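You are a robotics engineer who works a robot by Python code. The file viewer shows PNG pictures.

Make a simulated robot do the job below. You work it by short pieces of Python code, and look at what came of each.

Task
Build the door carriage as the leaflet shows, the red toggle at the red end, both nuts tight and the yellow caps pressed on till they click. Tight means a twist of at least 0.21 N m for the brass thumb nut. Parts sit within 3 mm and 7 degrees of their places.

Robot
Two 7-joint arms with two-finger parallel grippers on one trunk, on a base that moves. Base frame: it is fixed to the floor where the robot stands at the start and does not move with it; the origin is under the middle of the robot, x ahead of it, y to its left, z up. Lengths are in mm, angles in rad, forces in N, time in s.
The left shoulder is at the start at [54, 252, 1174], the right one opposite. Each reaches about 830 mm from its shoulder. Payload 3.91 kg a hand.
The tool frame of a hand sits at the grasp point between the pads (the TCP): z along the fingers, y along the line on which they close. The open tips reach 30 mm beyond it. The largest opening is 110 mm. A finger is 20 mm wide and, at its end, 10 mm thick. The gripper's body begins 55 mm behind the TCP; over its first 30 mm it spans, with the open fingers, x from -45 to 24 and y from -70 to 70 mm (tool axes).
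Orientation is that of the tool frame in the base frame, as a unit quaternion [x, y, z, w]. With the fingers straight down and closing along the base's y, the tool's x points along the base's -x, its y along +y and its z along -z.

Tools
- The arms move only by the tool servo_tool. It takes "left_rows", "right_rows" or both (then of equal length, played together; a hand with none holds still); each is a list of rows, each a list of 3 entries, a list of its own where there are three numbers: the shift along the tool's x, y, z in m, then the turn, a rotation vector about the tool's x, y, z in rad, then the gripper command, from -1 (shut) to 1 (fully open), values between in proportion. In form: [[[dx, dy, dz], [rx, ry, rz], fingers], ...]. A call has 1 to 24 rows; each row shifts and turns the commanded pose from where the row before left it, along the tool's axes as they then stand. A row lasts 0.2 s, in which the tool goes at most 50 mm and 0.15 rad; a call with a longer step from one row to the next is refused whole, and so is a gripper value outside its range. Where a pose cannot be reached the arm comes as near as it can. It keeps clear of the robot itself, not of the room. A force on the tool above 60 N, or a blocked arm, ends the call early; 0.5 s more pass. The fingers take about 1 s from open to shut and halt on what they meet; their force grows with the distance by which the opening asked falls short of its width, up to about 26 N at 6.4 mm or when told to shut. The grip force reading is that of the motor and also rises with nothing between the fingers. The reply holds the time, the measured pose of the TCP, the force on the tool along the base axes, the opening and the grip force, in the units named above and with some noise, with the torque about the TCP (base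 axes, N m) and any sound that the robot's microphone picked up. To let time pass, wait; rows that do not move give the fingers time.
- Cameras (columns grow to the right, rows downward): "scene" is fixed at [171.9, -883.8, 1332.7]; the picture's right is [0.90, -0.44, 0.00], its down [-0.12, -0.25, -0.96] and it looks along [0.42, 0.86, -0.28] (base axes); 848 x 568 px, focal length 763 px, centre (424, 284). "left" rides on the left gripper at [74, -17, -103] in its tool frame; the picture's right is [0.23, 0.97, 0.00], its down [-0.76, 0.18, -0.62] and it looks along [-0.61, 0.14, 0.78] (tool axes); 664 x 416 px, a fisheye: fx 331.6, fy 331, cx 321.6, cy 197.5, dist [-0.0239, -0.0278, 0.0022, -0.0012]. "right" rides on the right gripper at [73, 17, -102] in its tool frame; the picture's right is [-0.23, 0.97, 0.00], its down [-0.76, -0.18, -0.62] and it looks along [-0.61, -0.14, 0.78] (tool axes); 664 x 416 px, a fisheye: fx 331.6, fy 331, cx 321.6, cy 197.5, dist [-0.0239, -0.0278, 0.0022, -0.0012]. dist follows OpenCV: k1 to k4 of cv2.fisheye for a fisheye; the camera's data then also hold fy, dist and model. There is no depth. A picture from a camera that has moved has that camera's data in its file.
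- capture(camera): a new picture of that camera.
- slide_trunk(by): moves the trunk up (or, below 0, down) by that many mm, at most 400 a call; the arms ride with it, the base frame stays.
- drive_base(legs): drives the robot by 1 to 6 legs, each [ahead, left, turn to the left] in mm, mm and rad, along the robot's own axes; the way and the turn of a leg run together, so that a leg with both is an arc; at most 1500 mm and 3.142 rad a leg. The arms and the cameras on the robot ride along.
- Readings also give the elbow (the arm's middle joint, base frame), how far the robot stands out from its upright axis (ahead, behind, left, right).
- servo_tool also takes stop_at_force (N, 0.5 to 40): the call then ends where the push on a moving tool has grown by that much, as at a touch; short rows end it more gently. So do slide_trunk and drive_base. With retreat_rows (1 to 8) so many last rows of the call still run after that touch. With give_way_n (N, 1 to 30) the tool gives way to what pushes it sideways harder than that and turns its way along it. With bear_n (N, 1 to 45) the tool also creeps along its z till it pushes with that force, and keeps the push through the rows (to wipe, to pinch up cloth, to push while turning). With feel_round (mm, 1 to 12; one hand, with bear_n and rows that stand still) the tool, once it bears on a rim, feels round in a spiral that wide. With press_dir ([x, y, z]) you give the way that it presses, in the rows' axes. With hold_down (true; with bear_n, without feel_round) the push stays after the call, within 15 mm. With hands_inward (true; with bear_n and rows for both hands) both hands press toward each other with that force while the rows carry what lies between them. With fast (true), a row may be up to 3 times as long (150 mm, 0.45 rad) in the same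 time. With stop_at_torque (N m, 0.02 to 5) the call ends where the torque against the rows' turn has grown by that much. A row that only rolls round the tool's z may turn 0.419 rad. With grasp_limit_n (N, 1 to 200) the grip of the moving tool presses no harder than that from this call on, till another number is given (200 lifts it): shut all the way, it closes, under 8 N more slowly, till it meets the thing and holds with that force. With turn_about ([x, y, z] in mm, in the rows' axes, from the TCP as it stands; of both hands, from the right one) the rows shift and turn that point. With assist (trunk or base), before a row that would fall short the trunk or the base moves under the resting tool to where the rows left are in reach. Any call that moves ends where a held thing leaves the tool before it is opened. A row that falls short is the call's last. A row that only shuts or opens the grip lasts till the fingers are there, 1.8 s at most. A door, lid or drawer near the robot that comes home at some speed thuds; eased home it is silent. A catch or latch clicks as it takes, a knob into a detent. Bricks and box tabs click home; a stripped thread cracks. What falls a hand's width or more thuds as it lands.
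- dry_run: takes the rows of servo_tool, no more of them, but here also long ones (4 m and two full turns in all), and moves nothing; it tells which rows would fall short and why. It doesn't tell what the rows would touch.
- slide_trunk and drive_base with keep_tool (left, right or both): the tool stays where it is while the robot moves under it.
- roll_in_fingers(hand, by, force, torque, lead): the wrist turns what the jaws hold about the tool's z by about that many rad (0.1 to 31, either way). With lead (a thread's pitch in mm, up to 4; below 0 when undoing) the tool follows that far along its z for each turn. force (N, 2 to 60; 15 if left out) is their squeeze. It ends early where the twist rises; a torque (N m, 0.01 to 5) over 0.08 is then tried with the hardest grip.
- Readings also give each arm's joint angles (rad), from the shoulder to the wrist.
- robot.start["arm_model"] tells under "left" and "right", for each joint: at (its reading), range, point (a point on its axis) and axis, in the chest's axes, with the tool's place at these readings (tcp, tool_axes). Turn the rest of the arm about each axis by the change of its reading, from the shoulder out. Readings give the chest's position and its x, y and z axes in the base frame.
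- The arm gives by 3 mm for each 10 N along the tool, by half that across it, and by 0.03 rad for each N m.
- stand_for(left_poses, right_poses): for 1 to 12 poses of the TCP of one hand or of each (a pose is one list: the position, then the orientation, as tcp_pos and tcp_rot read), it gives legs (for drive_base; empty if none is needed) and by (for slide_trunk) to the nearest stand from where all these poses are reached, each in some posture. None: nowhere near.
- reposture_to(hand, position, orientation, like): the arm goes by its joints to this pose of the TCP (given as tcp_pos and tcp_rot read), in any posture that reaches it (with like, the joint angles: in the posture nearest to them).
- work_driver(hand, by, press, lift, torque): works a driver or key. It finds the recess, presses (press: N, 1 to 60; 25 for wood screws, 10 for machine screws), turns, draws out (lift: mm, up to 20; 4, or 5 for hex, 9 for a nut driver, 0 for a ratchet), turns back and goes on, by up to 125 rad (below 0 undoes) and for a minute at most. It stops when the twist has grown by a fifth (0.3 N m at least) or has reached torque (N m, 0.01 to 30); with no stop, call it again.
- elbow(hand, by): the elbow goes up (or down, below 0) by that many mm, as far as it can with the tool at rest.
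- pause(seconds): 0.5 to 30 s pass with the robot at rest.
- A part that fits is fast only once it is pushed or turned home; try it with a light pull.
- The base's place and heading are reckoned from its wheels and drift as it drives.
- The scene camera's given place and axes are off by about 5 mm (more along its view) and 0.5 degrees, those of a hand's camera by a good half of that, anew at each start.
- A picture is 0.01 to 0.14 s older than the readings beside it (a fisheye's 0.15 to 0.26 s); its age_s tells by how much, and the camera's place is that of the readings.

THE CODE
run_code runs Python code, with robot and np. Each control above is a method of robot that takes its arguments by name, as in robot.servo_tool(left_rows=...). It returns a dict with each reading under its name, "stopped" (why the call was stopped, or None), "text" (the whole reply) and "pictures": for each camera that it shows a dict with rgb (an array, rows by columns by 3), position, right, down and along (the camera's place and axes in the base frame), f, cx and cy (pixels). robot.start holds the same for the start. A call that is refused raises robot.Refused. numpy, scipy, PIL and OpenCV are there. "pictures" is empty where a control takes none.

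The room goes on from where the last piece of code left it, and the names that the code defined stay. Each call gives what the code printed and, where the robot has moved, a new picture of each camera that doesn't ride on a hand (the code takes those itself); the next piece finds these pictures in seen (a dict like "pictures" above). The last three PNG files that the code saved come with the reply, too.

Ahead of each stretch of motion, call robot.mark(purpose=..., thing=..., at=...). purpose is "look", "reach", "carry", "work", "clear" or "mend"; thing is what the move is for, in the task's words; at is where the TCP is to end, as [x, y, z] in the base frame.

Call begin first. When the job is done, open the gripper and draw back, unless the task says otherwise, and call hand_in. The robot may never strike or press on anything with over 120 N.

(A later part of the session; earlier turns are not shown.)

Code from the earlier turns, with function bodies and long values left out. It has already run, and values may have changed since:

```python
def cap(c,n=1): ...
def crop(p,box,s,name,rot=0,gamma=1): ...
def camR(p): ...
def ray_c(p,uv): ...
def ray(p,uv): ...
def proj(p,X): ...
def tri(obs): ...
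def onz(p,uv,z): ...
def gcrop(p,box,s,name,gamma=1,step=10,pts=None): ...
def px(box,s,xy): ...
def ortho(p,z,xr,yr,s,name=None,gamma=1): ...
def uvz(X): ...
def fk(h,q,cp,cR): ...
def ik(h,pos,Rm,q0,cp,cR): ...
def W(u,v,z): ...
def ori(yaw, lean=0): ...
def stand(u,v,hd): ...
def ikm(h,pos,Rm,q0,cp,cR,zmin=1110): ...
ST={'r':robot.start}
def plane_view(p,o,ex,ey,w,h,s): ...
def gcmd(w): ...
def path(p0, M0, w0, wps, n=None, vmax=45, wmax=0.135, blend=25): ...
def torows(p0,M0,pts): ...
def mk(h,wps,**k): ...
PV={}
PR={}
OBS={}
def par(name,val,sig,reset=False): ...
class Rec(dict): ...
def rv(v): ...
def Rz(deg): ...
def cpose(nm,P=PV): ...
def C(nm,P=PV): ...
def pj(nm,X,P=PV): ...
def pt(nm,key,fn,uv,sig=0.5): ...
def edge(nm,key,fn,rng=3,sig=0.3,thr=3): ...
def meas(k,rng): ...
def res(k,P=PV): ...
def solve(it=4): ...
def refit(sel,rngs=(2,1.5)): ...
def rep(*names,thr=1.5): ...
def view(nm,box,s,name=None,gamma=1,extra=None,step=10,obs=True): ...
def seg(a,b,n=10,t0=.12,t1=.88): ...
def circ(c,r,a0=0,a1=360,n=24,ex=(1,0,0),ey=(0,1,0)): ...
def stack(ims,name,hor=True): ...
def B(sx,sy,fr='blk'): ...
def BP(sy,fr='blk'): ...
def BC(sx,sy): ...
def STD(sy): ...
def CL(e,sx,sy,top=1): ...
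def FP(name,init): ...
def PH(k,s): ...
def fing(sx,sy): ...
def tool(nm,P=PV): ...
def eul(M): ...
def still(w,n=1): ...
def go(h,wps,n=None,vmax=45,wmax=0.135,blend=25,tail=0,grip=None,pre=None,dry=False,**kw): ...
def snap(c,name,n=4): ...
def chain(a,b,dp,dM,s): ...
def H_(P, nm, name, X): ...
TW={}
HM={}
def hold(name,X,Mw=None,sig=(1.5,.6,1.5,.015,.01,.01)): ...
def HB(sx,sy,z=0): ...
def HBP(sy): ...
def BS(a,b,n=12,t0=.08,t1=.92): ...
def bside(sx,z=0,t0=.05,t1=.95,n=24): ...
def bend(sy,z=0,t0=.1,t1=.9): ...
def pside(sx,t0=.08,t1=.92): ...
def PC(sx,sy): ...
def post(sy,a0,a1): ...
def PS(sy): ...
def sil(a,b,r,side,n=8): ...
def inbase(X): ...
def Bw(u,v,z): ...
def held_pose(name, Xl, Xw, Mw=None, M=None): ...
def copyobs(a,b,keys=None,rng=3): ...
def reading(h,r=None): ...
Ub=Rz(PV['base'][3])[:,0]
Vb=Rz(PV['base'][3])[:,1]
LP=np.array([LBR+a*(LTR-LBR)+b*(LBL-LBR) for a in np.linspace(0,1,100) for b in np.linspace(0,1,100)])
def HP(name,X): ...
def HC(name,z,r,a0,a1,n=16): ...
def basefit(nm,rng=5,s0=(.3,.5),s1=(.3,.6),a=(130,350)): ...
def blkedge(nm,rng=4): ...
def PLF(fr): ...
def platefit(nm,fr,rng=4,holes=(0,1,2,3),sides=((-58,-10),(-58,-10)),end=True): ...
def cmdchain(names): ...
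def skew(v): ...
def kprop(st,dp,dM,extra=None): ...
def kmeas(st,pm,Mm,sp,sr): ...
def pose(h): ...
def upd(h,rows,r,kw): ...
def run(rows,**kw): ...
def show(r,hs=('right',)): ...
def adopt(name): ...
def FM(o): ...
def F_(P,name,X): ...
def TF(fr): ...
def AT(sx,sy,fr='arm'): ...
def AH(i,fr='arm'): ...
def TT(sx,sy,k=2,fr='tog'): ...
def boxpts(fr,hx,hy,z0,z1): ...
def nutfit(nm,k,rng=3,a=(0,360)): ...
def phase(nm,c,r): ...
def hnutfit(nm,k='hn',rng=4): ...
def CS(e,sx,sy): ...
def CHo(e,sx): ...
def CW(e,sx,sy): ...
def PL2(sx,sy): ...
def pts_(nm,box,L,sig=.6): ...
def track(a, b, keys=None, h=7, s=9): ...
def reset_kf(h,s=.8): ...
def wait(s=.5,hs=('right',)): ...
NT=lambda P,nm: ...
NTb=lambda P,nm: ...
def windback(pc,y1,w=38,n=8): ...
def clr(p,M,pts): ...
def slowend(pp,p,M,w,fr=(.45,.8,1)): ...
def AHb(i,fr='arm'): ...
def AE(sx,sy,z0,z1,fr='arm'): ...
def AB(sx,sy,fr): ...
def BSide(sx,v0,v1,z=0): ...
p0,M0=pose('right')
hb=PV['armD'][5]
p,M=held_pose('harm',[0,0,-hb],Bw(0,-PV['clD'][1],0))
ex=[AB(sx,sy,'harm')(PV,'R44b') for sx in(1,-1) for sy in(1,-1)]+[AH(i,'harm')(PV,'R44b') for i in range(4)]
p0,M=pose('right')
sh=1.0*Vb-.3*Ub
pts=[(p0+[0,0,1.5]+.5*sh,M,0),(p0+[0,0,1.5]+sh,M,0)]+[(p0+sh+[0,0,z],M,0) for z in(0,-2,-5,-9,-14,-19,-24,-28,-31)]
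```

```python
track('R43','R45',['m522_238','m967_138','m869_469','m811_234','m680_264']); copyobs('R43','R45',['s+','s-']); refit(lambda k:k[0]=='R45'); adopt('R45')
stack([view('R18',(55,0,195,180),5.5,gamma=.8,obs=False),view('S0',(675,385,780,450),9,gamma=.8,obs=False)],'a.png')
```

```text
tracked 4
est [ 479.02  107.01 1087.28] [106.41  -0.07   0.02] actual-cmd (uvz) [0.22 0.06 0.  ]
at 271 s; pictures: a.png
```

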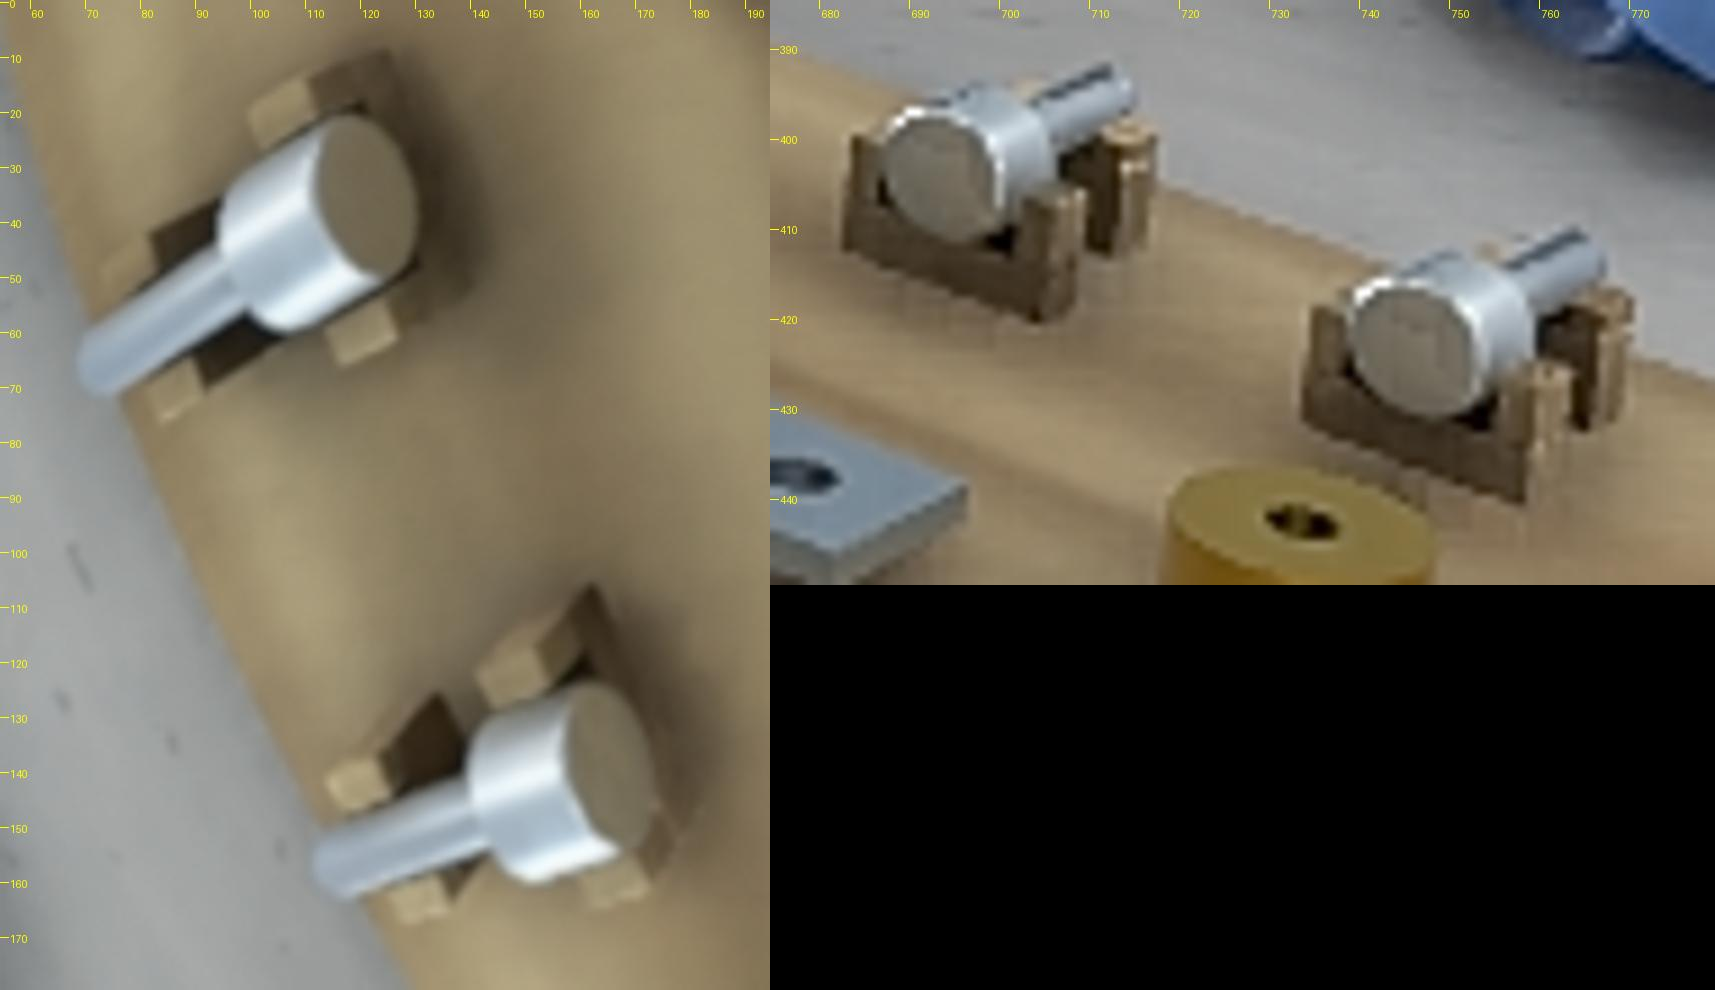

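```python
par('pin1',[820,-279,951,13],[20,20,10,2]); par('pin2',[835,-343,951,13],[20,20,10,2]); par('pinD',[10,14,4,44],[2,3,1,6]); par('crD',[3,11,11,16,0,15,25,33,5,11],4)
def PP(fr,f): return lambda P,nm:TF(fr)(P,nm,f(P['pinD'],P['crD']))
for fr,L1_,L2_ in[('pin1',[(609,766),(331,872),(474,668),(530,645),(548,684),(651,893),(594,915),(594,582)],[(942,176),(1122,85),(1051,203),(1040,325),(852,138)]),('pin2',[(367,197),(97,372),(247,109),(302,75),(317,113),(400,340),(342,369)],[(1415,352),(1592,251),(1537,378),(1524,505),(1312,308)])]:
    fs=[lambda d,c:[0,0,0],lambda d,c:[d[3],0,0],lambda d,c:[c[1],-c[3],c[4]],lambda d,c:[c[0],-c[3],c[4]],lambda d,c:[c[0],-c[2],c[4]],lambda d,c:[c[0],c[3],c[4]],lambda d,c:[c[1],c[3],c[4]],lambda d,c:[c[0],-c[3],-c[5]]]
    pts_('R18',((55,0),5.5),[(PP(fr,f),a) for f,a in zip(fs,L1_)],.7)
    pts_('S0',((675-770/9,385),9),[(PP(fr,fs[i]),a) for i,a in zip((0,1,3,7,5),L2_)],.5)
pts_('R18',((55,0),5.5),[(PP('pin1',lambda d,c:[c[7],-c[9],c[4]]),(324,772)),(PP('pin1',lambda d,c:[c[6],-c[9],c[4]]),(376,752)),(PP('pin1',lambda d,c:[c[6],-c[8],c[4]]),(394,791)),(PP('pin1',lambda d,c:[c[6],c[9],c[4]]),(452,908))],.8)
solve(4)
def pinfit(nm,fr,rng=3,face=None,head=True,sh=(20,40),sides=(1,-1)):
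    for sd in sides:
        edge(nm,fr+'s%d'%sd,sil(PP(fr,lambda d,c:[sh[0],0,0]),PP(fr,lambda d,c:[sh[1],0,0]),lambda P:P['pinD'][2],sd,12),rng,.4)
        if head: edge(nm,fr+'h%d'%sd,sil(PP(fr,lambda d,c:[2,0,0]),PP(fr,lambda d,c:[d[1]-2,0,0]),lambda P:P['pinD'][0],sd),rng,.4)
    if face: edge(nm,fr+'f',lambda P,nm:TF(fr)(P,nm,circ([0,0,0],P['pinD'][0],*face,ex=(0,1,0),ey=(0,0,1))),rng,.4)
def pinsh(nm,fr,a,rng=3): edge(nm,fr+'sh',lambda P,nm:TF(fr)(P,nm,circ([P['pinD'][1],0,0],P['pinD'][0],*a,ex=(0,1,0),ey=(0,0,1))),rng,.4)
for fr in('pin1','pin2'): pinfit('R18',fr,3,(210,350)); pinsh('R18',fr,(40,170))
pinfit('R23','pin2',3,head=False)
refit(lambda k:str(k[1]).startswith('pin'),(3,2,1.5)); rep('pin1','pin2','pinD','crD',thr=2)
stack([view('R18',(55,0,195,180),3.5,gamma=.8),view('R23',(160,120,260,210),5,gamma=.8)],'a.png')
```

```text
pin1 [812.3, -286.63, 951.48, 13.42] +- [0.51, 0.5, 0.73, 0.27]
pin2 [826.91, -349.94, 951.44, 13.08] +- [0.51, 0.4, 0.64, 0.24]
pinD [9.03, 11.83, 3.99, 42.12] +- [0.07, 0.19, 0.05, 0.48]
crD [2.09, 9.85, 10.55, 14.97, -0.03, 16.38, 27.23, 35.1, 5.64, 10.43] +- [0.3, 0.36, 0.3, 0.14, 0.36, 0.48, 0.52, 0.77, 0.52, 0.33]
bad: []
at 271 s; pictures: a.png
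```

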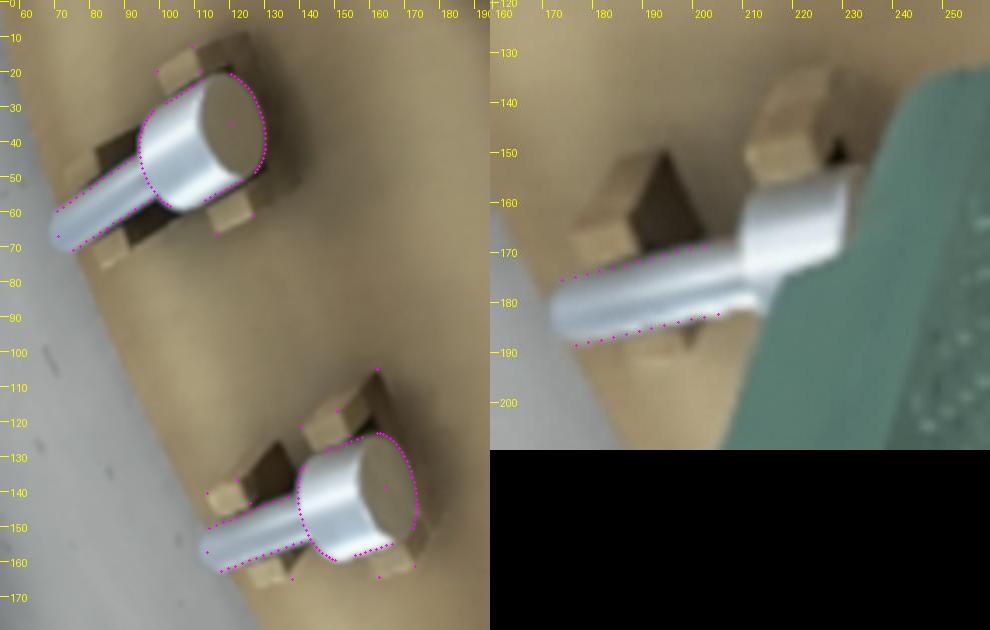

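```python
par('arm3',np.r_[Bw(0,-97.8,17.5),PV['base'][3],0,0],[.5,.5,.7,1,.02,.02]); par('tog3',np.r_[Bw(0,97.8,17.5),PV['base'][3],0,0],[.5,.5,.7,1,.02,.02])
AP=boxpts('arm3',3,12.4,0,PV['armD'][2]); TP=np.vstack([boxpts('tog3',7.5,15,54,72.5),boxpts('tog3',3,12.4,0,54)]); OBP=np.vstack([LP[::3],AP,TP])
LEAN=23
def pingrasp(fr,up=0,xt=1.):
    M=ori(PV[fr][3],LEAN); tip=F_(PV,fr,[xt,0,(xt-2)*np.tan(np.radians(LEAN))+up]); return tip-30*M[:,2],M
p0,M0=pose('right'); pa,M=pingrasp('pin1',14)
wps=[(p0+[0,0,50],M0,22),(Bw(20,-230,205),ori(80,5),24),(pa+[0,0,50]-30*Ub,M,25),(pa+[0,0,10],M,25)]
pp=slowend(path(p0,M0,22,wps,vmax=46,blend=18),pa,M,25,(.65,1)); print(len(pp),[min(clr(a,b,OBP).values()) for a,b,_ in pp])
rows=still(22)+torows(p0,M0,pp)+still(25); d=robot.dry_run(right_rows=rows)['text']; print(d); assert d.startswith('every')
robot.mark(purpose='reach',thing='clevis pin',at=pingrasp('pin1')[0].tolist())
r=run({'right':rows}); print(r['right_elbow'])
snap('right','R46'); snap('scene','S46',3)
def pinpts(fr,nm=None):
    d=PV['pinD']; c=PV['crD']; T_=TF(fr); o=[T_(PV,nm,circ([x,0,0],rr,n=16,ex=(0,1,0),ey=(0,0,1))) for x,rr in((0,d[0]),(d[1],d[0]),(d[3],d[2]))]
    return o+([] if fr[0]=='h' else [F_(PV,fr,[[x,sy*y,0] for x in c[:2] for y in c[2:4] for sy in(1,-1)])])
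view('R46',(240,70,400,200),6,'a.png',gamma=.8,extra=pinpts('pin1'))
```

```text
19 [71.4, 104.8, 109.0, 111.9, 120.3, 119.2, 103.7, 91.2, 99.4, 107.2, 103.8, 99.8, 114.6, 143.5, 177.2, 180.9, 180.5, 180.4, 180.4]
every row is in reach
t 275.2 [] [88.9, 30.6, 1182.0] [58.1, 17.0, 0.392]
  right [801.0, -289.6, 994.8] [13.53 22.93 -0.14] F [-0.2, 0.1, -0.3] M [0.04, -0.01, -0.04] w 24.8 g 0.1 q [2.0, 1.24, -1.63, 1.34, 1.48, -1.16, 0.28]
   reading-cmd (uvz) [-0.   0.5  2.1] [-2.  1.  1.]
[443.7, -426.0, 1175.9]
at 275 s; pictures: scene, a.png
```

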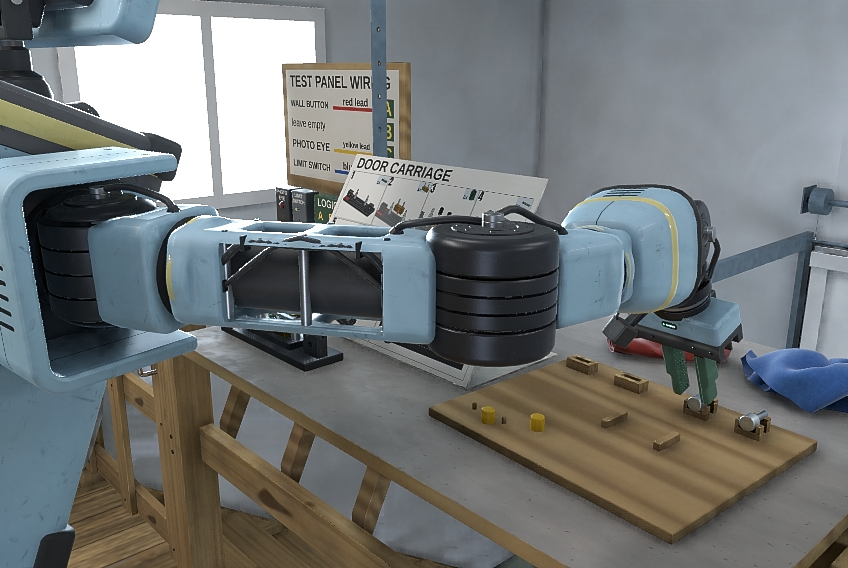

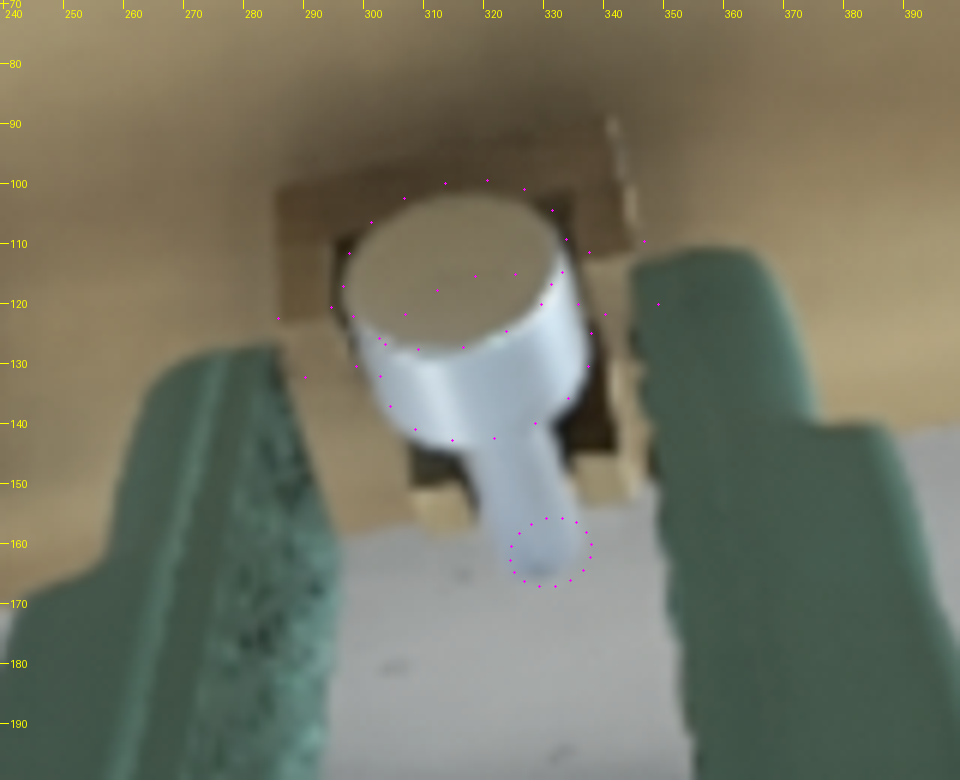

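```python
def pinfit2(nm,fr,rng=4):
    pinfit(nm,fr,rng,(195,345),False,(25,39)); edge(nm,fr+'f2',lambda P,nm:TF(fr)(P,nm,circ([0,0,0],P['pinD'][0]-.3,25,155,ex=(0,1,0),ey=(0,0,1))),rng,.4)
pinfit2('R46','pin1'); refit(lambda k:k[0]=='R46',(3,2,1.5)); adopt('R46'); rep('pin1','pinD','d_R46',thr=2.2)
p0,M0=pose('right'); pts=[(*pingrasp('pin1',u),24) for u in(9,5,2.5,1,0,-1,-2,-3)]
r=run({'right':torows(p0,M0,pts)},stop_at_force=2.5); print((reading('right')[0]-pingrasp('pin1')[0])@Rz(13))
snap('right','R47'); snap('scene','S47',3); pinfit2('R47','pin1'); refit(lambda k:k[0]=='R47',(3,2,1.5)); adopt('R47'); print((tool('R47')[0]-pingrasp('pin1')[0])@Rz(13))
stack([view('R47',(260,90,380,200),4,gamma=.8),view('S47',(675,370,725,425),8,gamma=.8)],'a.png')
```

```text
est [ 801.02 -288.43  994.68] [13.5  22.83 -0.12] actual-cmd (uvz) [-0.48  0.74  1.44]
pin1 [812.35, -286.76, 951.63, 13.42] +- [0.48, 0.42, 0.66, 0.21]
pinD [8.91, 11.99, 4.04, 42.14] +- [0.06, 0.18, 0.05, 0.47]
d_R46 [-0.7048, 0.2281, -0.1074, -0.0, 0.0017, -0.0003] +- [0.57, 0.42, 0.55, 0.003, 0.003, 0.003]
bad: []
t 277.0 ["stopped in row 6 (right hand): the force on the tool changed by as much as was asked; the commanded pose now lies on the row's line, as far along as the tool got"] [88.8, 30.6, 1182.0] [58.1, 17.0, 0.392]
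  right [801.3, -289.4, 982.2] [13.54 22.89 -0.2 ] F [-0.3, -0.8, 0.4] M [-0.02, 0.03, -0.01] w 24.8 g 0.0 q [1.97, 1.24, -1.63, 1.34, 1.47, -1.13, 0.28]
   reading-cmd (uvz) [-0.4 -0.6  3.3] [-4.  1.  1.]
[-0.364 -0.578  2.283]
est [ 801.09 -290.55  980.65] [13.88 22.75 -0.22] actual-cmd (uvz) [-0.19 -0.16  0.  ]
[-1.129 -1.321  1.698]
at 277 s; pictures: scene, a.png
```

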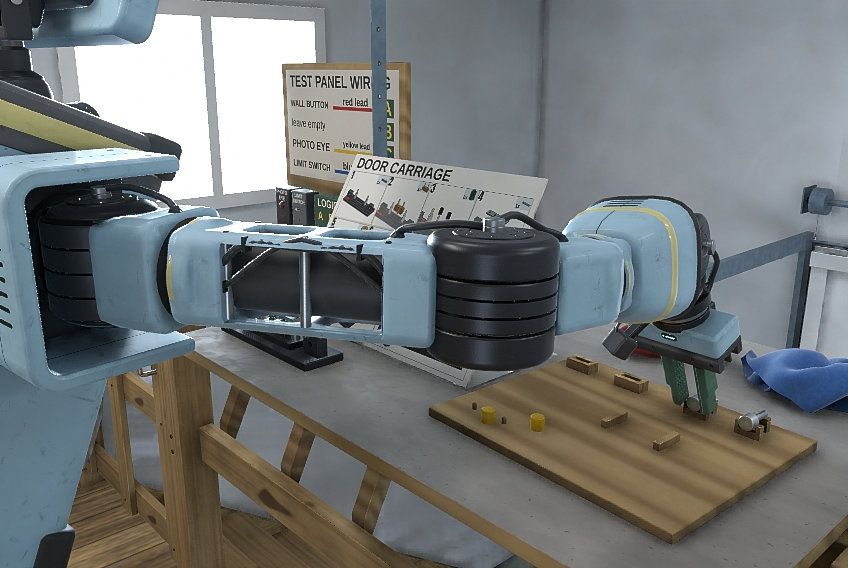

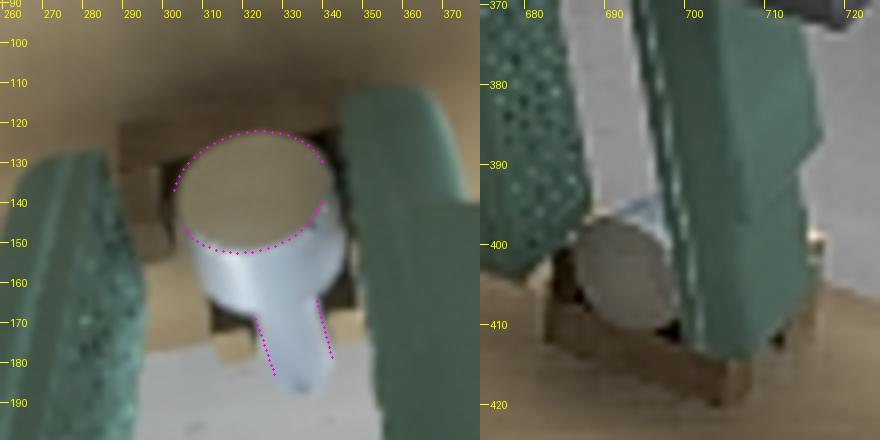

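```python
p0,M0=pose('right'); Up=Rz(13.3)[:,0]; Vp=Rz(13.3)[:,1]
r=go('right',[(p0+.5*Up+1.0*Vp-[0,0,1.0],M0,24)],n=1,tail=2); print((reading('right')[0]-pingrasp('pin1')[0])@Rz(13))
r=run({'right':still(0,3)})
snap('right','R48'); snap('scene','S48',3)
stack([view('R48',(260,90,380,200),5,gamma=.8,extra=pinpts('pin1')),view('S48',(675,370,725,425),8,gamma=.8)],'a.png')
```

```text
t 277.9 [] [88.1, 30.0, 1182.9] [58.1, 17.0, 0.392]
  right [801.1, -289.2, 982.1] [13.49 23.02 -0.2 ] F [-0.3, -1.7, 2.9] M [0.02, 0.02, 0.02] w 24.7 g 0.1 q [1.97, 1.24, -1.63, 1.34, 1.47, -1.13, 0.29]
   reading-cmd (uvz) [-0.4 -1.   2.4] [-2. -2. -2.]
[-0.77  -1.167  3.097]
t 278.9 [] [88.2, 30.1, 1182.8] [58.1, 17.0, 0.392]
  right [800.9, -288.9, 982.1] [13.52 23.1  -0.19] F [-0.4, 0.5, 2.6] M [-0.01, -0.04, 0.03] w 16.6 g 25.6 q [1.97, 1.24, -1.63, 1.34, 1.47, -1.13, 0.29]
   reading-cmd (uvz) [-0.6  0.1  1.5] [-1. -3. -1.]
at 279 s; pictures: scene, a.png
```

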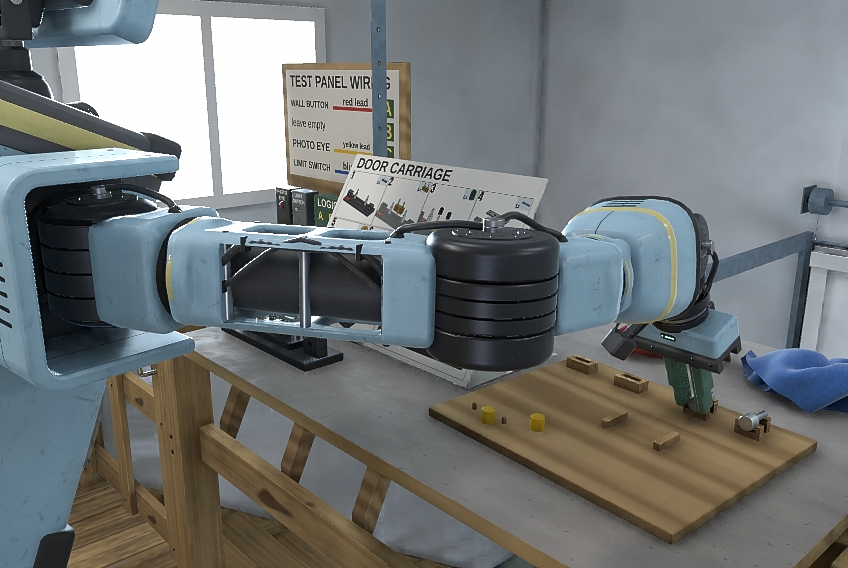

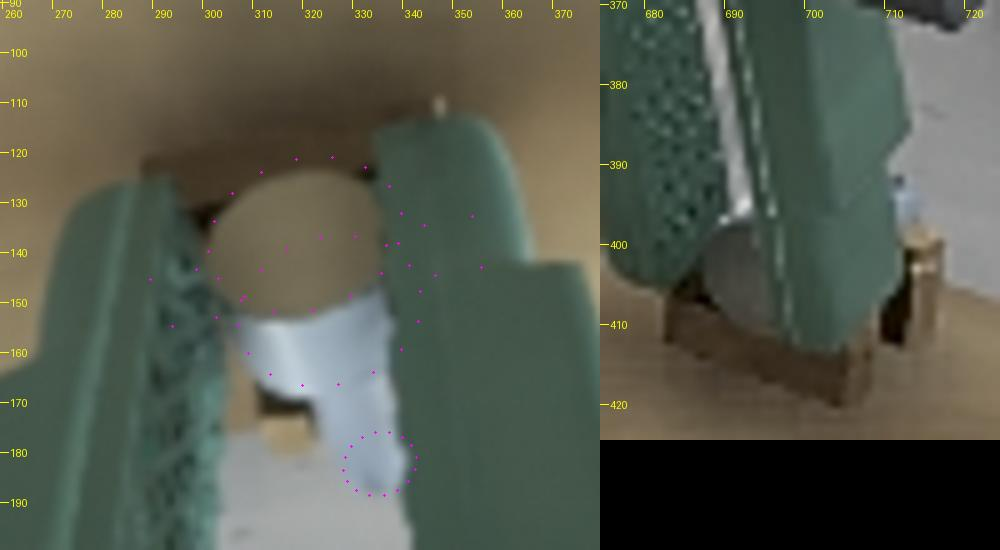

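```python
hold('hp1',PV['pin1'][:3],Mw=Rz(PV['pin1'][3]),sig=(1,.5,1,.03,.03,.03)); PV['hp1'][1]=PR['hp1'][0][1]=-.2
def hpinfit(nm,fr,rng=3):
    pinfit(nm,fr,rng,(200,305),False,(25,39),(1,)); edge(nm,fr+'f2',lambda P,nm:TF(fr)(P,nm,circ([0,0,0],P['pinD'][0]-.3,40,135,ex=(0,1,0),ey=(0,0,1))),rng,.4)
    edge(nm,fr+'t',lambda P,nm:TF(fr)(P,nm,circ([P['pinD'][3]-.6,0,0],P['pinD'][2]-.3,70,160,10,ex=(0,1,0),ey=(0,0,1))),rng,.6,2); pinsh(nm,fr,(115,150),rng)
hpinfit('R48','hp1'); refit(lambda k:k[0]=='R48'); rep('hp1',thr=2.2)
robot.mark(purpose='carry',thing='clevis pin',at=Bw(-32,-98,47).tolist())
p0,M0=pose('right'); r=go('right',[(p0+[0,0,14],M0,0)],n=3,tail=3)
snap('right','R49'); snap('scene','S49',3); TW['S49']='R49'
stack([view('R48',(280,105,360,200),5,gamma=.8),view('R49',(280,105,360,200),5,gamma=.8,extra=pinpts('hp1','R49')),view('S49',(675,360,725,425),8,gamma=.8,extra=pinpts('hp1','R49'))],'a.png')
```

```text
hp1 [-0.28, -0.02, 31.25, -0.0, 0.02, 0.0] +- [0.39, 0.18, 0.68, 0.03, 0.01, 0.01]
bad: [(('R18', 'pin1h-1'), 2.2)]
t 280.2 [] [88.4, 30.0, 1182.8] [58.1, 17.0, 0.392]
  right [802.4, -289.4, 993.6] [13.47 22.94 -0.1 ] F [1.2, -0.4, -0.1] M [-0.01, 0.02, -0.01] w 16.6 g 25.8 q [1.99, 1.24, -1.61, 1.34, 1.47, -1.16, 0.28]
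   reading-cmd (uvz) [ 0.4 -0.3 -0.3] [ 0.  0. -1.]
at 280 s; pictures: scene, a.png
```

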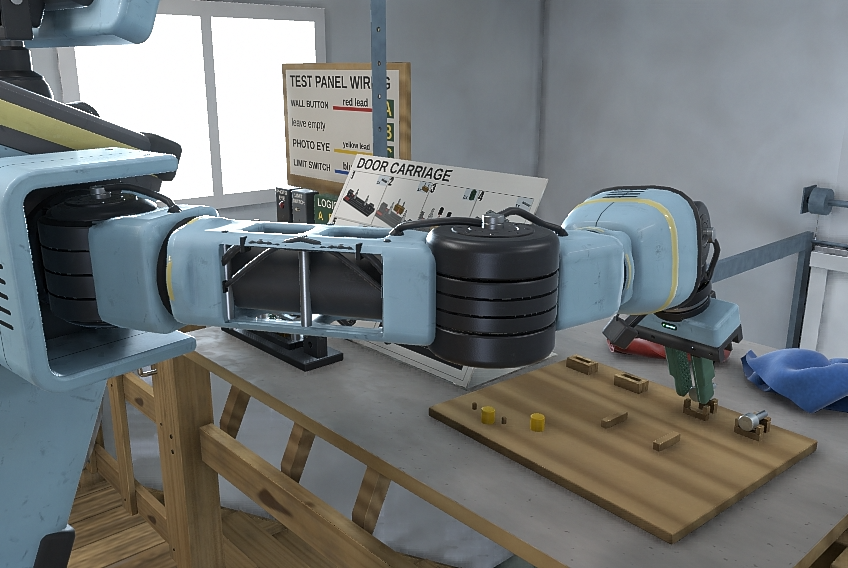

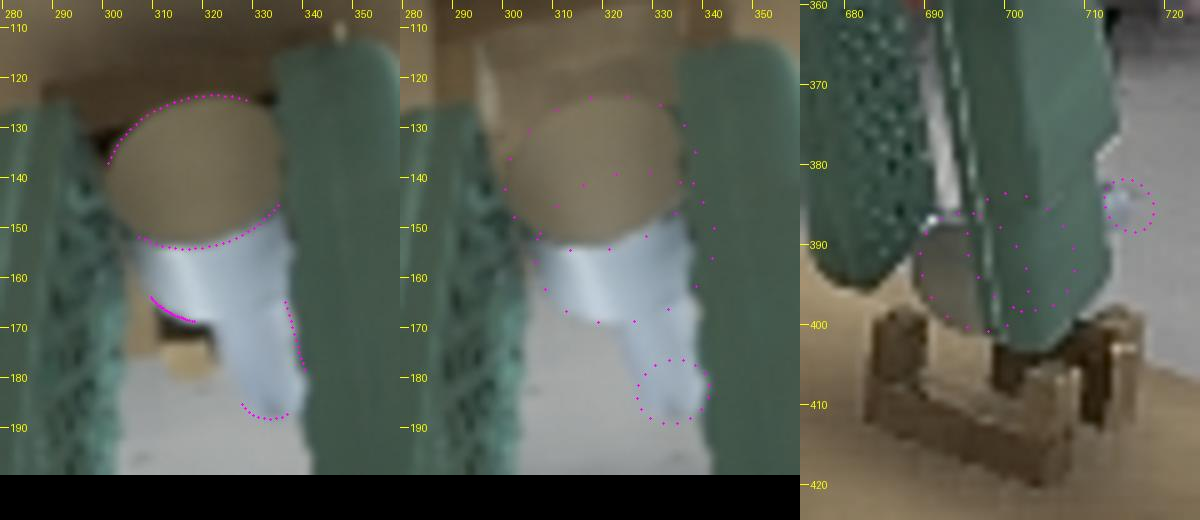

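```python
def hpinfit(nm,fr,rng=3):
    pinfit(nm,fr,rng,(200,305),False,(27,39),(-1,)); edge(nm,fr+'f2',lambda P,nm:TF(fr)(P,nm,circ([0,0,0],P['pinD'][0]-.3,40,135,ex=(0,1,0),ey=(0,0,1))),rng,.4)
    edge(nm,fr+'t',lambda P,nm:TF(fr)(P,nm,circ([P['pinD'][3]-.6,0,0],P['pinD'][2]-.3,70,160,10,ex=(0,1,0),ey=(0,0,1))),rng,.6,2); pinsh(nm,fr,(115,150),rng)
del OBS[('R48','hp1s1')]; hpinfit('R48','hp1',2); refit(lambda k:k[0]=='R48'); rep('hp1',thr=2.2)
def armclr(q,pts,h='right'):
    r=ST['r']; _,_,J=fk(h,q,np.array(r['chest position']),np.array(r['chest axes']).T); d=J[4]-J[5]; d/=np.linalg.norm(d)
    f=lambda A:float(np.linalg.norm(pts[:,None]-np.atleast_2d(A)[None],axis=2).min())
    return dict(fore2=round(f(seg(J[5]+50*d,J[5]+140*d,10,0,1))-68),fore1=round(f(seg(J[5]+140*d,J[3],10,0,1))-55),elbow=round(f(J[3])-72),ez=round(J[3][2]))
p0,M0=pose('right'); p,M=held_pose('hp1',[42,0,0],Bw(-24,-10,35)); print(inbase(p),eul(M))
wps=[(p0+[0,0,35]-40*Ub,M0,0),(Bw(-40,-330,95),M,0),(p+[0,0,10]-160*Vb,M,0),(p,M,0)]
pp=path(p0,M0,0,wps,vmax=42); print(len(pp),[min(clr(a,b,OBP).values()) for a,b,_ in pp])
pf,M=held_pose('hp1',[42,0,0],Bw(-14,97.9,17.4))
d=robot.dry_run(right_rows=torows(p0,M0,pp+[(pf,M,0),(pf+36*Ub,M,0)]))['text']; print(d)
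```

```text
hp1 [-0.21, -0.08, 31.13, -0.0, 0.01, -0.01] +- [0.4, 0.18, 0.69, 0.03, 0.01, 0.01]
bad: [(('R18', 'pin1h-1'), 2.2)]
[-78.73  -9.89  63.41] [16.5  23.76 -0.13]
19 [180.9, 179.3, 158.2, 134.2, 117.6, 111.9, 118.5, 135.7, 158.0, 148.6, 114.2, 81.4, 57.5, 54.4, 56.8, 56.7, 56.6, 56.5, 56.8]
right hand would fall short: row 10, 11, 12, 13, 14, 15, 16, 17, 18, 19 (row 10: joint 4 at its end (1 is at the shoulder); short by 26.0 mm and 0.0 rad; another posture of the arm reaches the last pose; with assist the robot looks for a place from which the rows are in reach)
at 280 s; pictures: scene
```

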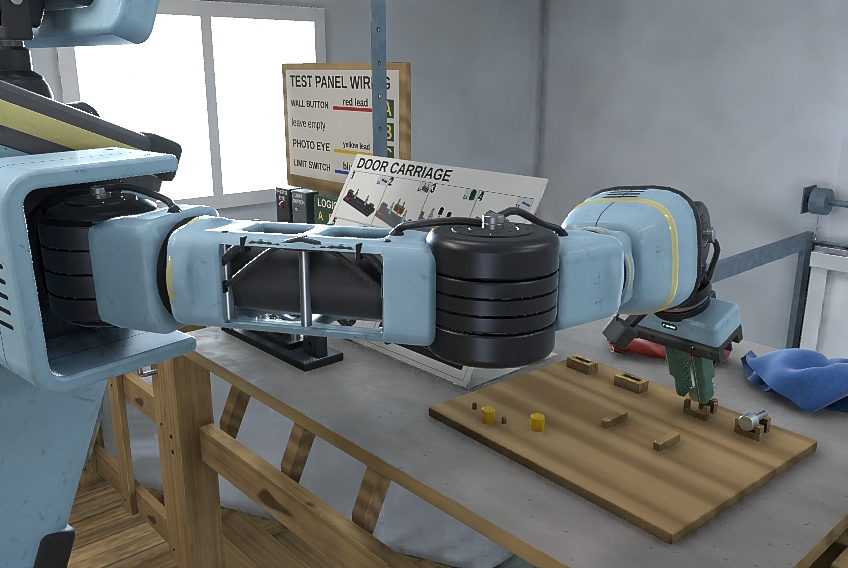

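```python
r=ST['r']; cp=np.array(r['chest position']); cR=np.array(r['chest axes']).T
q=np.array(r['right_joint angles']); 
for a in(2.3,2.4,2.46,2.513):
    q[3]=a; J=fk('right',q,cp,cR)[2]; print(a,np.linalg.norm(J[5]-J[1]))
SH=J[1]; print(inbase(SH),inbase(fk('left',r['left_joint angles'],cp,cR)[2][[1,3,5]]),inbase(cp))
def wd(p,M): return round(float(np.linalg.norm(p-190*M[:,2]-SH)))
for v in(-97.9,97.9):
    for u in(-14,21.5): print(v,u,wd(*held_pose('hp1',[42,0,0],Bw(u,v,17.4))))
```

```text
2.3 317.0395538134235
2.4 288.7929491057481
2.46 271.5067914287177
2.513 256.0435647570789
[-350.24 -310.07  240.64] [[-405.33  190.93  240.64]
 [-375.63  523.76  243.35]
 [-163.25  310.63  312.03]] [-396.11  -61.59  248.41]
-97.9 -14 296
-97.9 21.5 322
97.9 -14 457
97.9 21.5 474
at 280 s; pictures: none, as the robot has not moved
```

```python
BPs=np.vstack([F_(PV,'base',[[x,e*97.9+y,z] for e in(1,-1) for x in(-8.5,8.5) for y in np.linspace(-17,17,7) for z in np.linspace(0,33,7)]),F_(PV,'base',[[x,y,z] for x in(-15,15) for y in np.linspace(-63,63,20) for z in(8,25,45,63)]),AP,TP])
def tipclr(a,b,name,X): o=PV[name]; return round(float(np.linalg.norm(BPs-(a+b@((rv(o[3:])@HM[name])@np.array(X,float)+o[:3])),axis=1).min()))
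M=held_pose('hp1',[42,0,0],Bw(0,0,0))[1]
wps=[(p0+[0,0,35]-40*Ub,M0,0),(Bw(25,-330,95),M,0),(Bw(-22,-215,88),M,0),(Bw(-56,-150,82),M,0),(Bw(-80,-112,76),M,0),(Bw(-85,-60,70),M,0),(Bw(-84,-10,64),M,0)]
pp=path(p0,M0,0,wps,vmax=38,blend=10); print(len(pp),[min(clr(a,b,OBP).values()) for a,b,_ in pp],[wd(a,b) for a,b,_ in pp],[tipclr(a,b,'hp1',[42,0,0]) for a,b,_ in path(p0,M0,0,wps,vmax=12,blend=10)][-25:])
d=robot.dry_run(right_rows=torows(p0,M0,pp+[(pf,M,0),(pf+36*Ub,M,0)]))['text']; print(d); assert d.startswith('every')
robot.mark(purpose='carry',thing='clevis pin',at=(pf+35*Ub).tolist())
r=run({'right':torows(p0,M0,pp)+still(0)}); print(armclr(r['right_joint angles'],AP))
q,e=ik('right',pf+36*Ub,M,np.array(r['right_joint angles']),cp,cR); print(q,armclr(q,AP))
snap('right','R50'); snap('left','L50'); TW['L50']='R50'
ex=pinpts('hp1','R50')+[CHo(e,-1)(PV,0) for e in(1,-1)]+[CL(e,-1,sy,t)(PV,0) for e in(1,-1) for sy in(1,-1) for t in(0,1)]+[BC(-1,sy)(PV,0) for sy in(1,-1)]
view('R50',(80,70,580,280),3.4,'a.png',gamma=.7,extra=ex)
```

```text
20 [180.9, 182.8, 159.5, 130.9, 106.5, 90.0, 86.0, 96.1, 112.0, 126.4, 107.0, 73.4, 40.1, 16.6, 31.2, 49.9, 59.9, 62.6, 62.0, 62.0] [531, 509, 480, 450, 420, 392, 365, 339, 316, 296, 283, 274, 270, 268, 270, 274, 291, 317, 346, 355] [160, 149, 137, 125, 114, 102, 91, 80, 69, 59, 48, 38, 29, 22, 20, 22, 22, 23, 17, 16, 16, 16, 17, 17, 17]
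every row is in reach
t 284.7 [] [88.5, 29.9, 1182.7] [58.1, 16.9, 0.392]
  right [374.4, 169.0, 997.5] [16.24 23.59  0.07] F [-1.1, -0.1, -0.5] M [-0.01, 0.02, 0.02] w 16.6 g 25.8 q [2.01, 0.12, -1.61, 2.15, 1.24, -1.74, 2.12]
   reading-cmd (uvz) [ 2.   1.6 -0.3] [ 2.  4. -3.]
{'fore2': 57, 'fore1': 69, 'elbow': 130, 'ez': 1188}
[ 1.78  -0.138 -1.473  1.67   0.989 -1.829  1.812] {'fore2': 27, 'fore1': 10, 'elbow': 31, 'ez': 1116}
at 285 s; pictures: scene, a.png
```

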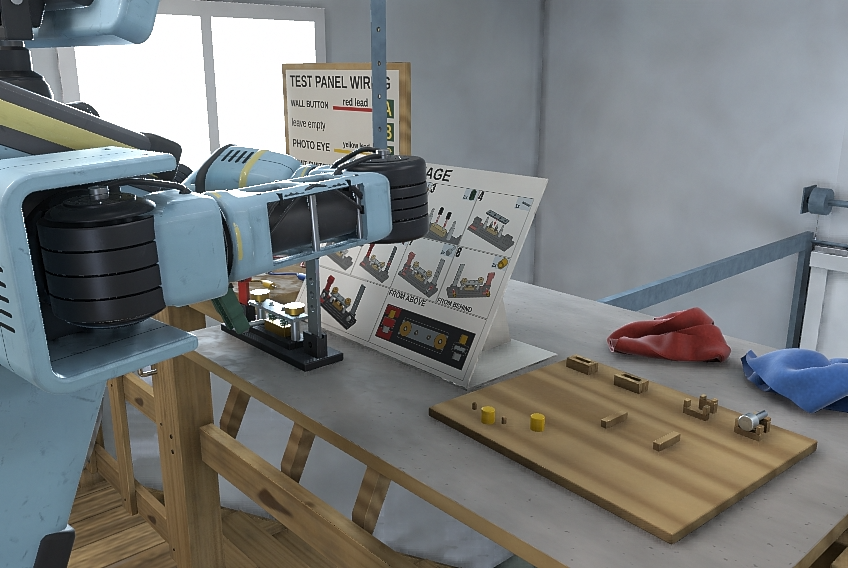

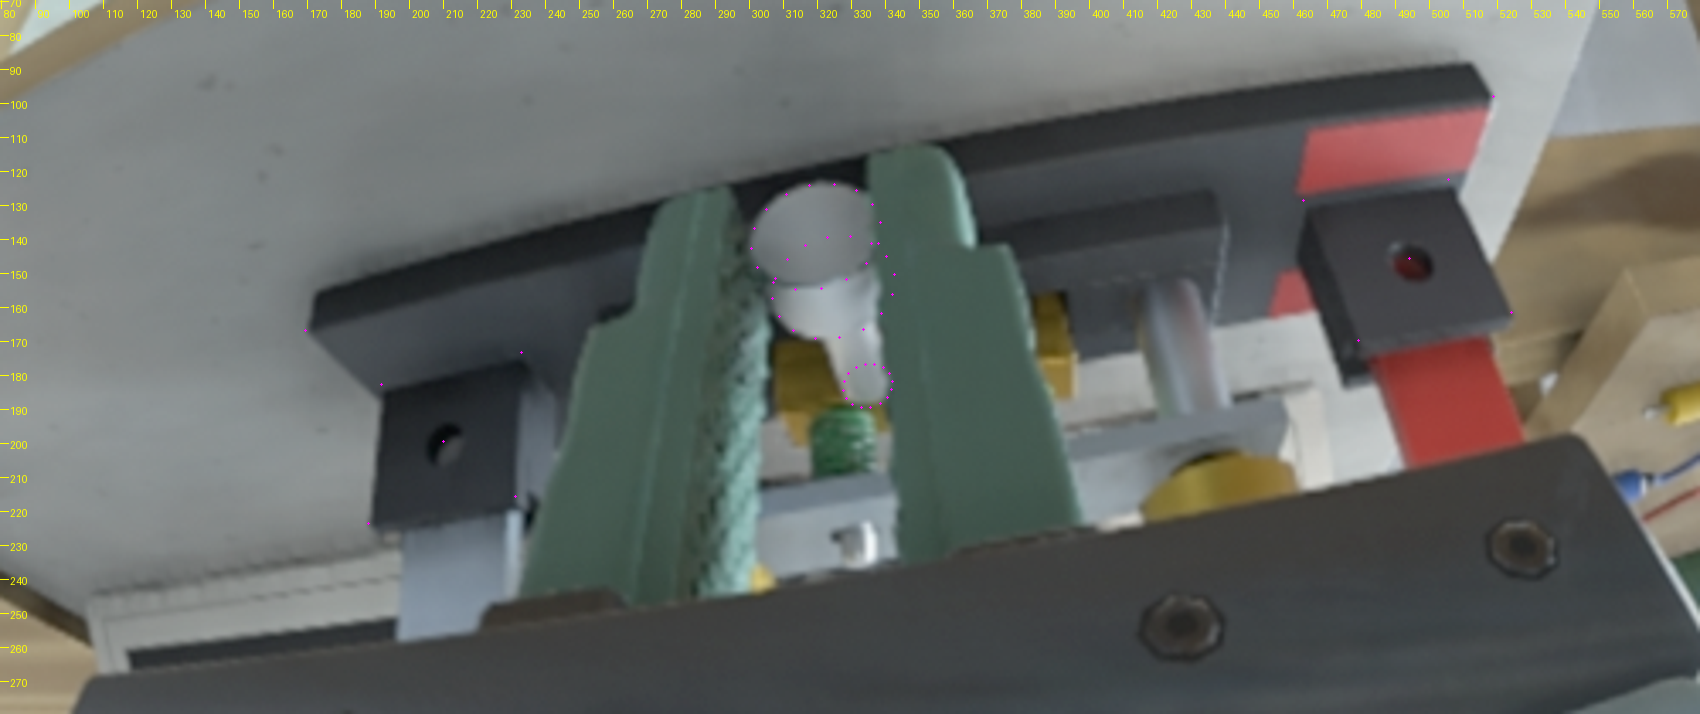

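```python
par('z0',1,1.5)
def CL(e,sx,sy,top=1): return lambda P,nm:F_(P,'base',[sx*P['clD'][0],e*P['clD'][1]+sy*P['clD'][2],P['clD'][3] if top else P['z0'][0]])
for k,a in {('R26','m498_359'):(1,1,-1),('L3','m783_237'):(1,-1,1),('R28','m590_36'):(1,-1,1),('R33','m607_152'):(-1,1,1)}.items():
    for kk in OBS:
        if kk[1]==k[1]: OBS[kk]['fn']=CL(*a,0)
def holefit(nm,e,sx=-1,a=(0,360),rng=3): edge(nm,'ho%d'%e,lambda P,nm:F_(P,'base',circ([sx*P['clD'][0],e*P['clD'][1],P['clE'][1]],P['clE'][4],*a,ex=(0,1,0),ey=(0,0,1))),rng,.3,2)
pts_('R50',((80,70),3.4),[(CHo(1,-1),(1412,263)),(CHo(-1,-1),(445,444)),(CL(-1,-1,-1),(369,527)),(CL(-1,-1,1),(516,498)),(CL(1,-1,1),(1512,316)),(CL(1,-1,-1),(1359,343)),(CL(-1,-1,-1,0),(382,391)),(CL(-1,-1,1,0),(523,360)),(CL(1,-1,1,0),(1453,187)),(CL(1,-1,-1,0),(1306,208)),(BC(-1,-1),(306,329)),(BC(-1,1),(1492,99))],.6)
solve(3); holefit('R50',1,rng=2); holefit('R50',-1,rng=2); edge('R50','sb1',BSide(-1,-115,-40,1),2); edge('R50','sb2',BSide(-1,20,115,1),2); hpinfit('R50','hp1',2)
refit(lambda k:k[0]=='R50'); adopt('R50'); rep('clE','clD','z0','base','hp1','d_R50','m_right',thr=2.3)
p0,M0=pose('right'); pf,M=held_pose('hp1',[42,0,0],Bw(-15,PV['clD'][1],PV['clE'][1]))
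pp=slowend(path(p0,M0,0,[(pf-8*Ub+[0,0,3],M,0)],vmax=35),pf,M,0,(.65,1))
r=run({'right':torows(p0,M0,pp)+still(0)}); print(armclr(r['right_joint angles'],AP))
snap('right','R51'); snap('left','L51',6); TW['L51']='R51'; copyobs('L3','L51',['e+b']); edge('L51','sb',BSide(-1,95,118,1),2); track('L40','L51',['m401_342','m326_279']); solve(2)
ex=pinpts('hp1','R51')+[F_(PV,'base',circ([-8.5,PV['clD'][1],PV['clE'][1]],PV['clE'][4],n=12,ex=(0,1,0),ey=(0,0,1)))]+[CL(1,-1,sy,t)(PV,0) for sy in(1,-1) for t in(0,1)]+[BC(-1,1)(PV,0)]
stack([view('R51',(270,110,400,230),5.5,gamma=.7,extra=ex),view('L51',(190,105,290,185),8,gamma=.7,extra=ex)],'a.png')
```

```text
est [374.82 169.09 997.51] [16.26 23.52  0.  ] actual-cmd (uvz) [ 1.2   0.97 -0.91]
clE [4.14, 17.9, 13.0, 27.0, 4.42] +- [0.07, 0.19, 1.5, 4.0, 0.09]
clD [8.66, 98.15, 17.25, 33.29] +- [0.06, 0.13, 0.05, 0.17]
z0 [1.13] +- [0.28]
base [451.21, 200.48, 934.32, 16.33] +- [0.16, 0.17, 0.4, 0.06]
hp1 [-0.03, -0.06, 30.9, -0.0, 0.01, -0.01] +- [0.36, 0.15, 0.65, 0.03, 0.01, 0.01]
d_R50 [-0.1047, -0.2312, -0.5669, -0.0014, 0.0008, -0.0002] +- [0.343, 0.347, 0.309, 0.002, 0.003, 0.002]
m_right [69.4674, 16.2386, -100.4014, -0.0058, -0.0046, -0.0022] +- [0.24, 0.165, 0.381, 0.001, 0.001, 0.001]
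bad: []
t 286.4 [] [89.2, 28.7, 1181.0] [58.1, 17.0, 0.392]
  right [358.9, 276.8, 979.7] [16.65 24.16 -0.13] F [-0.1, -0.2, -0.9] M [0.02, -0.01, 0.02] w 16.6 g 26.2 q [1.99, -0.17, -1.64, 1.74, 1.19, -1.68, 2.01]
   reading-cmd (uvz) [ 2.6 -0.2 -0.4] [ 2. -7.  1.]
{'fore2': 59, 'fore1': 48, 'elbow': 55, 'ez': 1176}
tracked 1
at 286 s; pictures: scene, a.png
```

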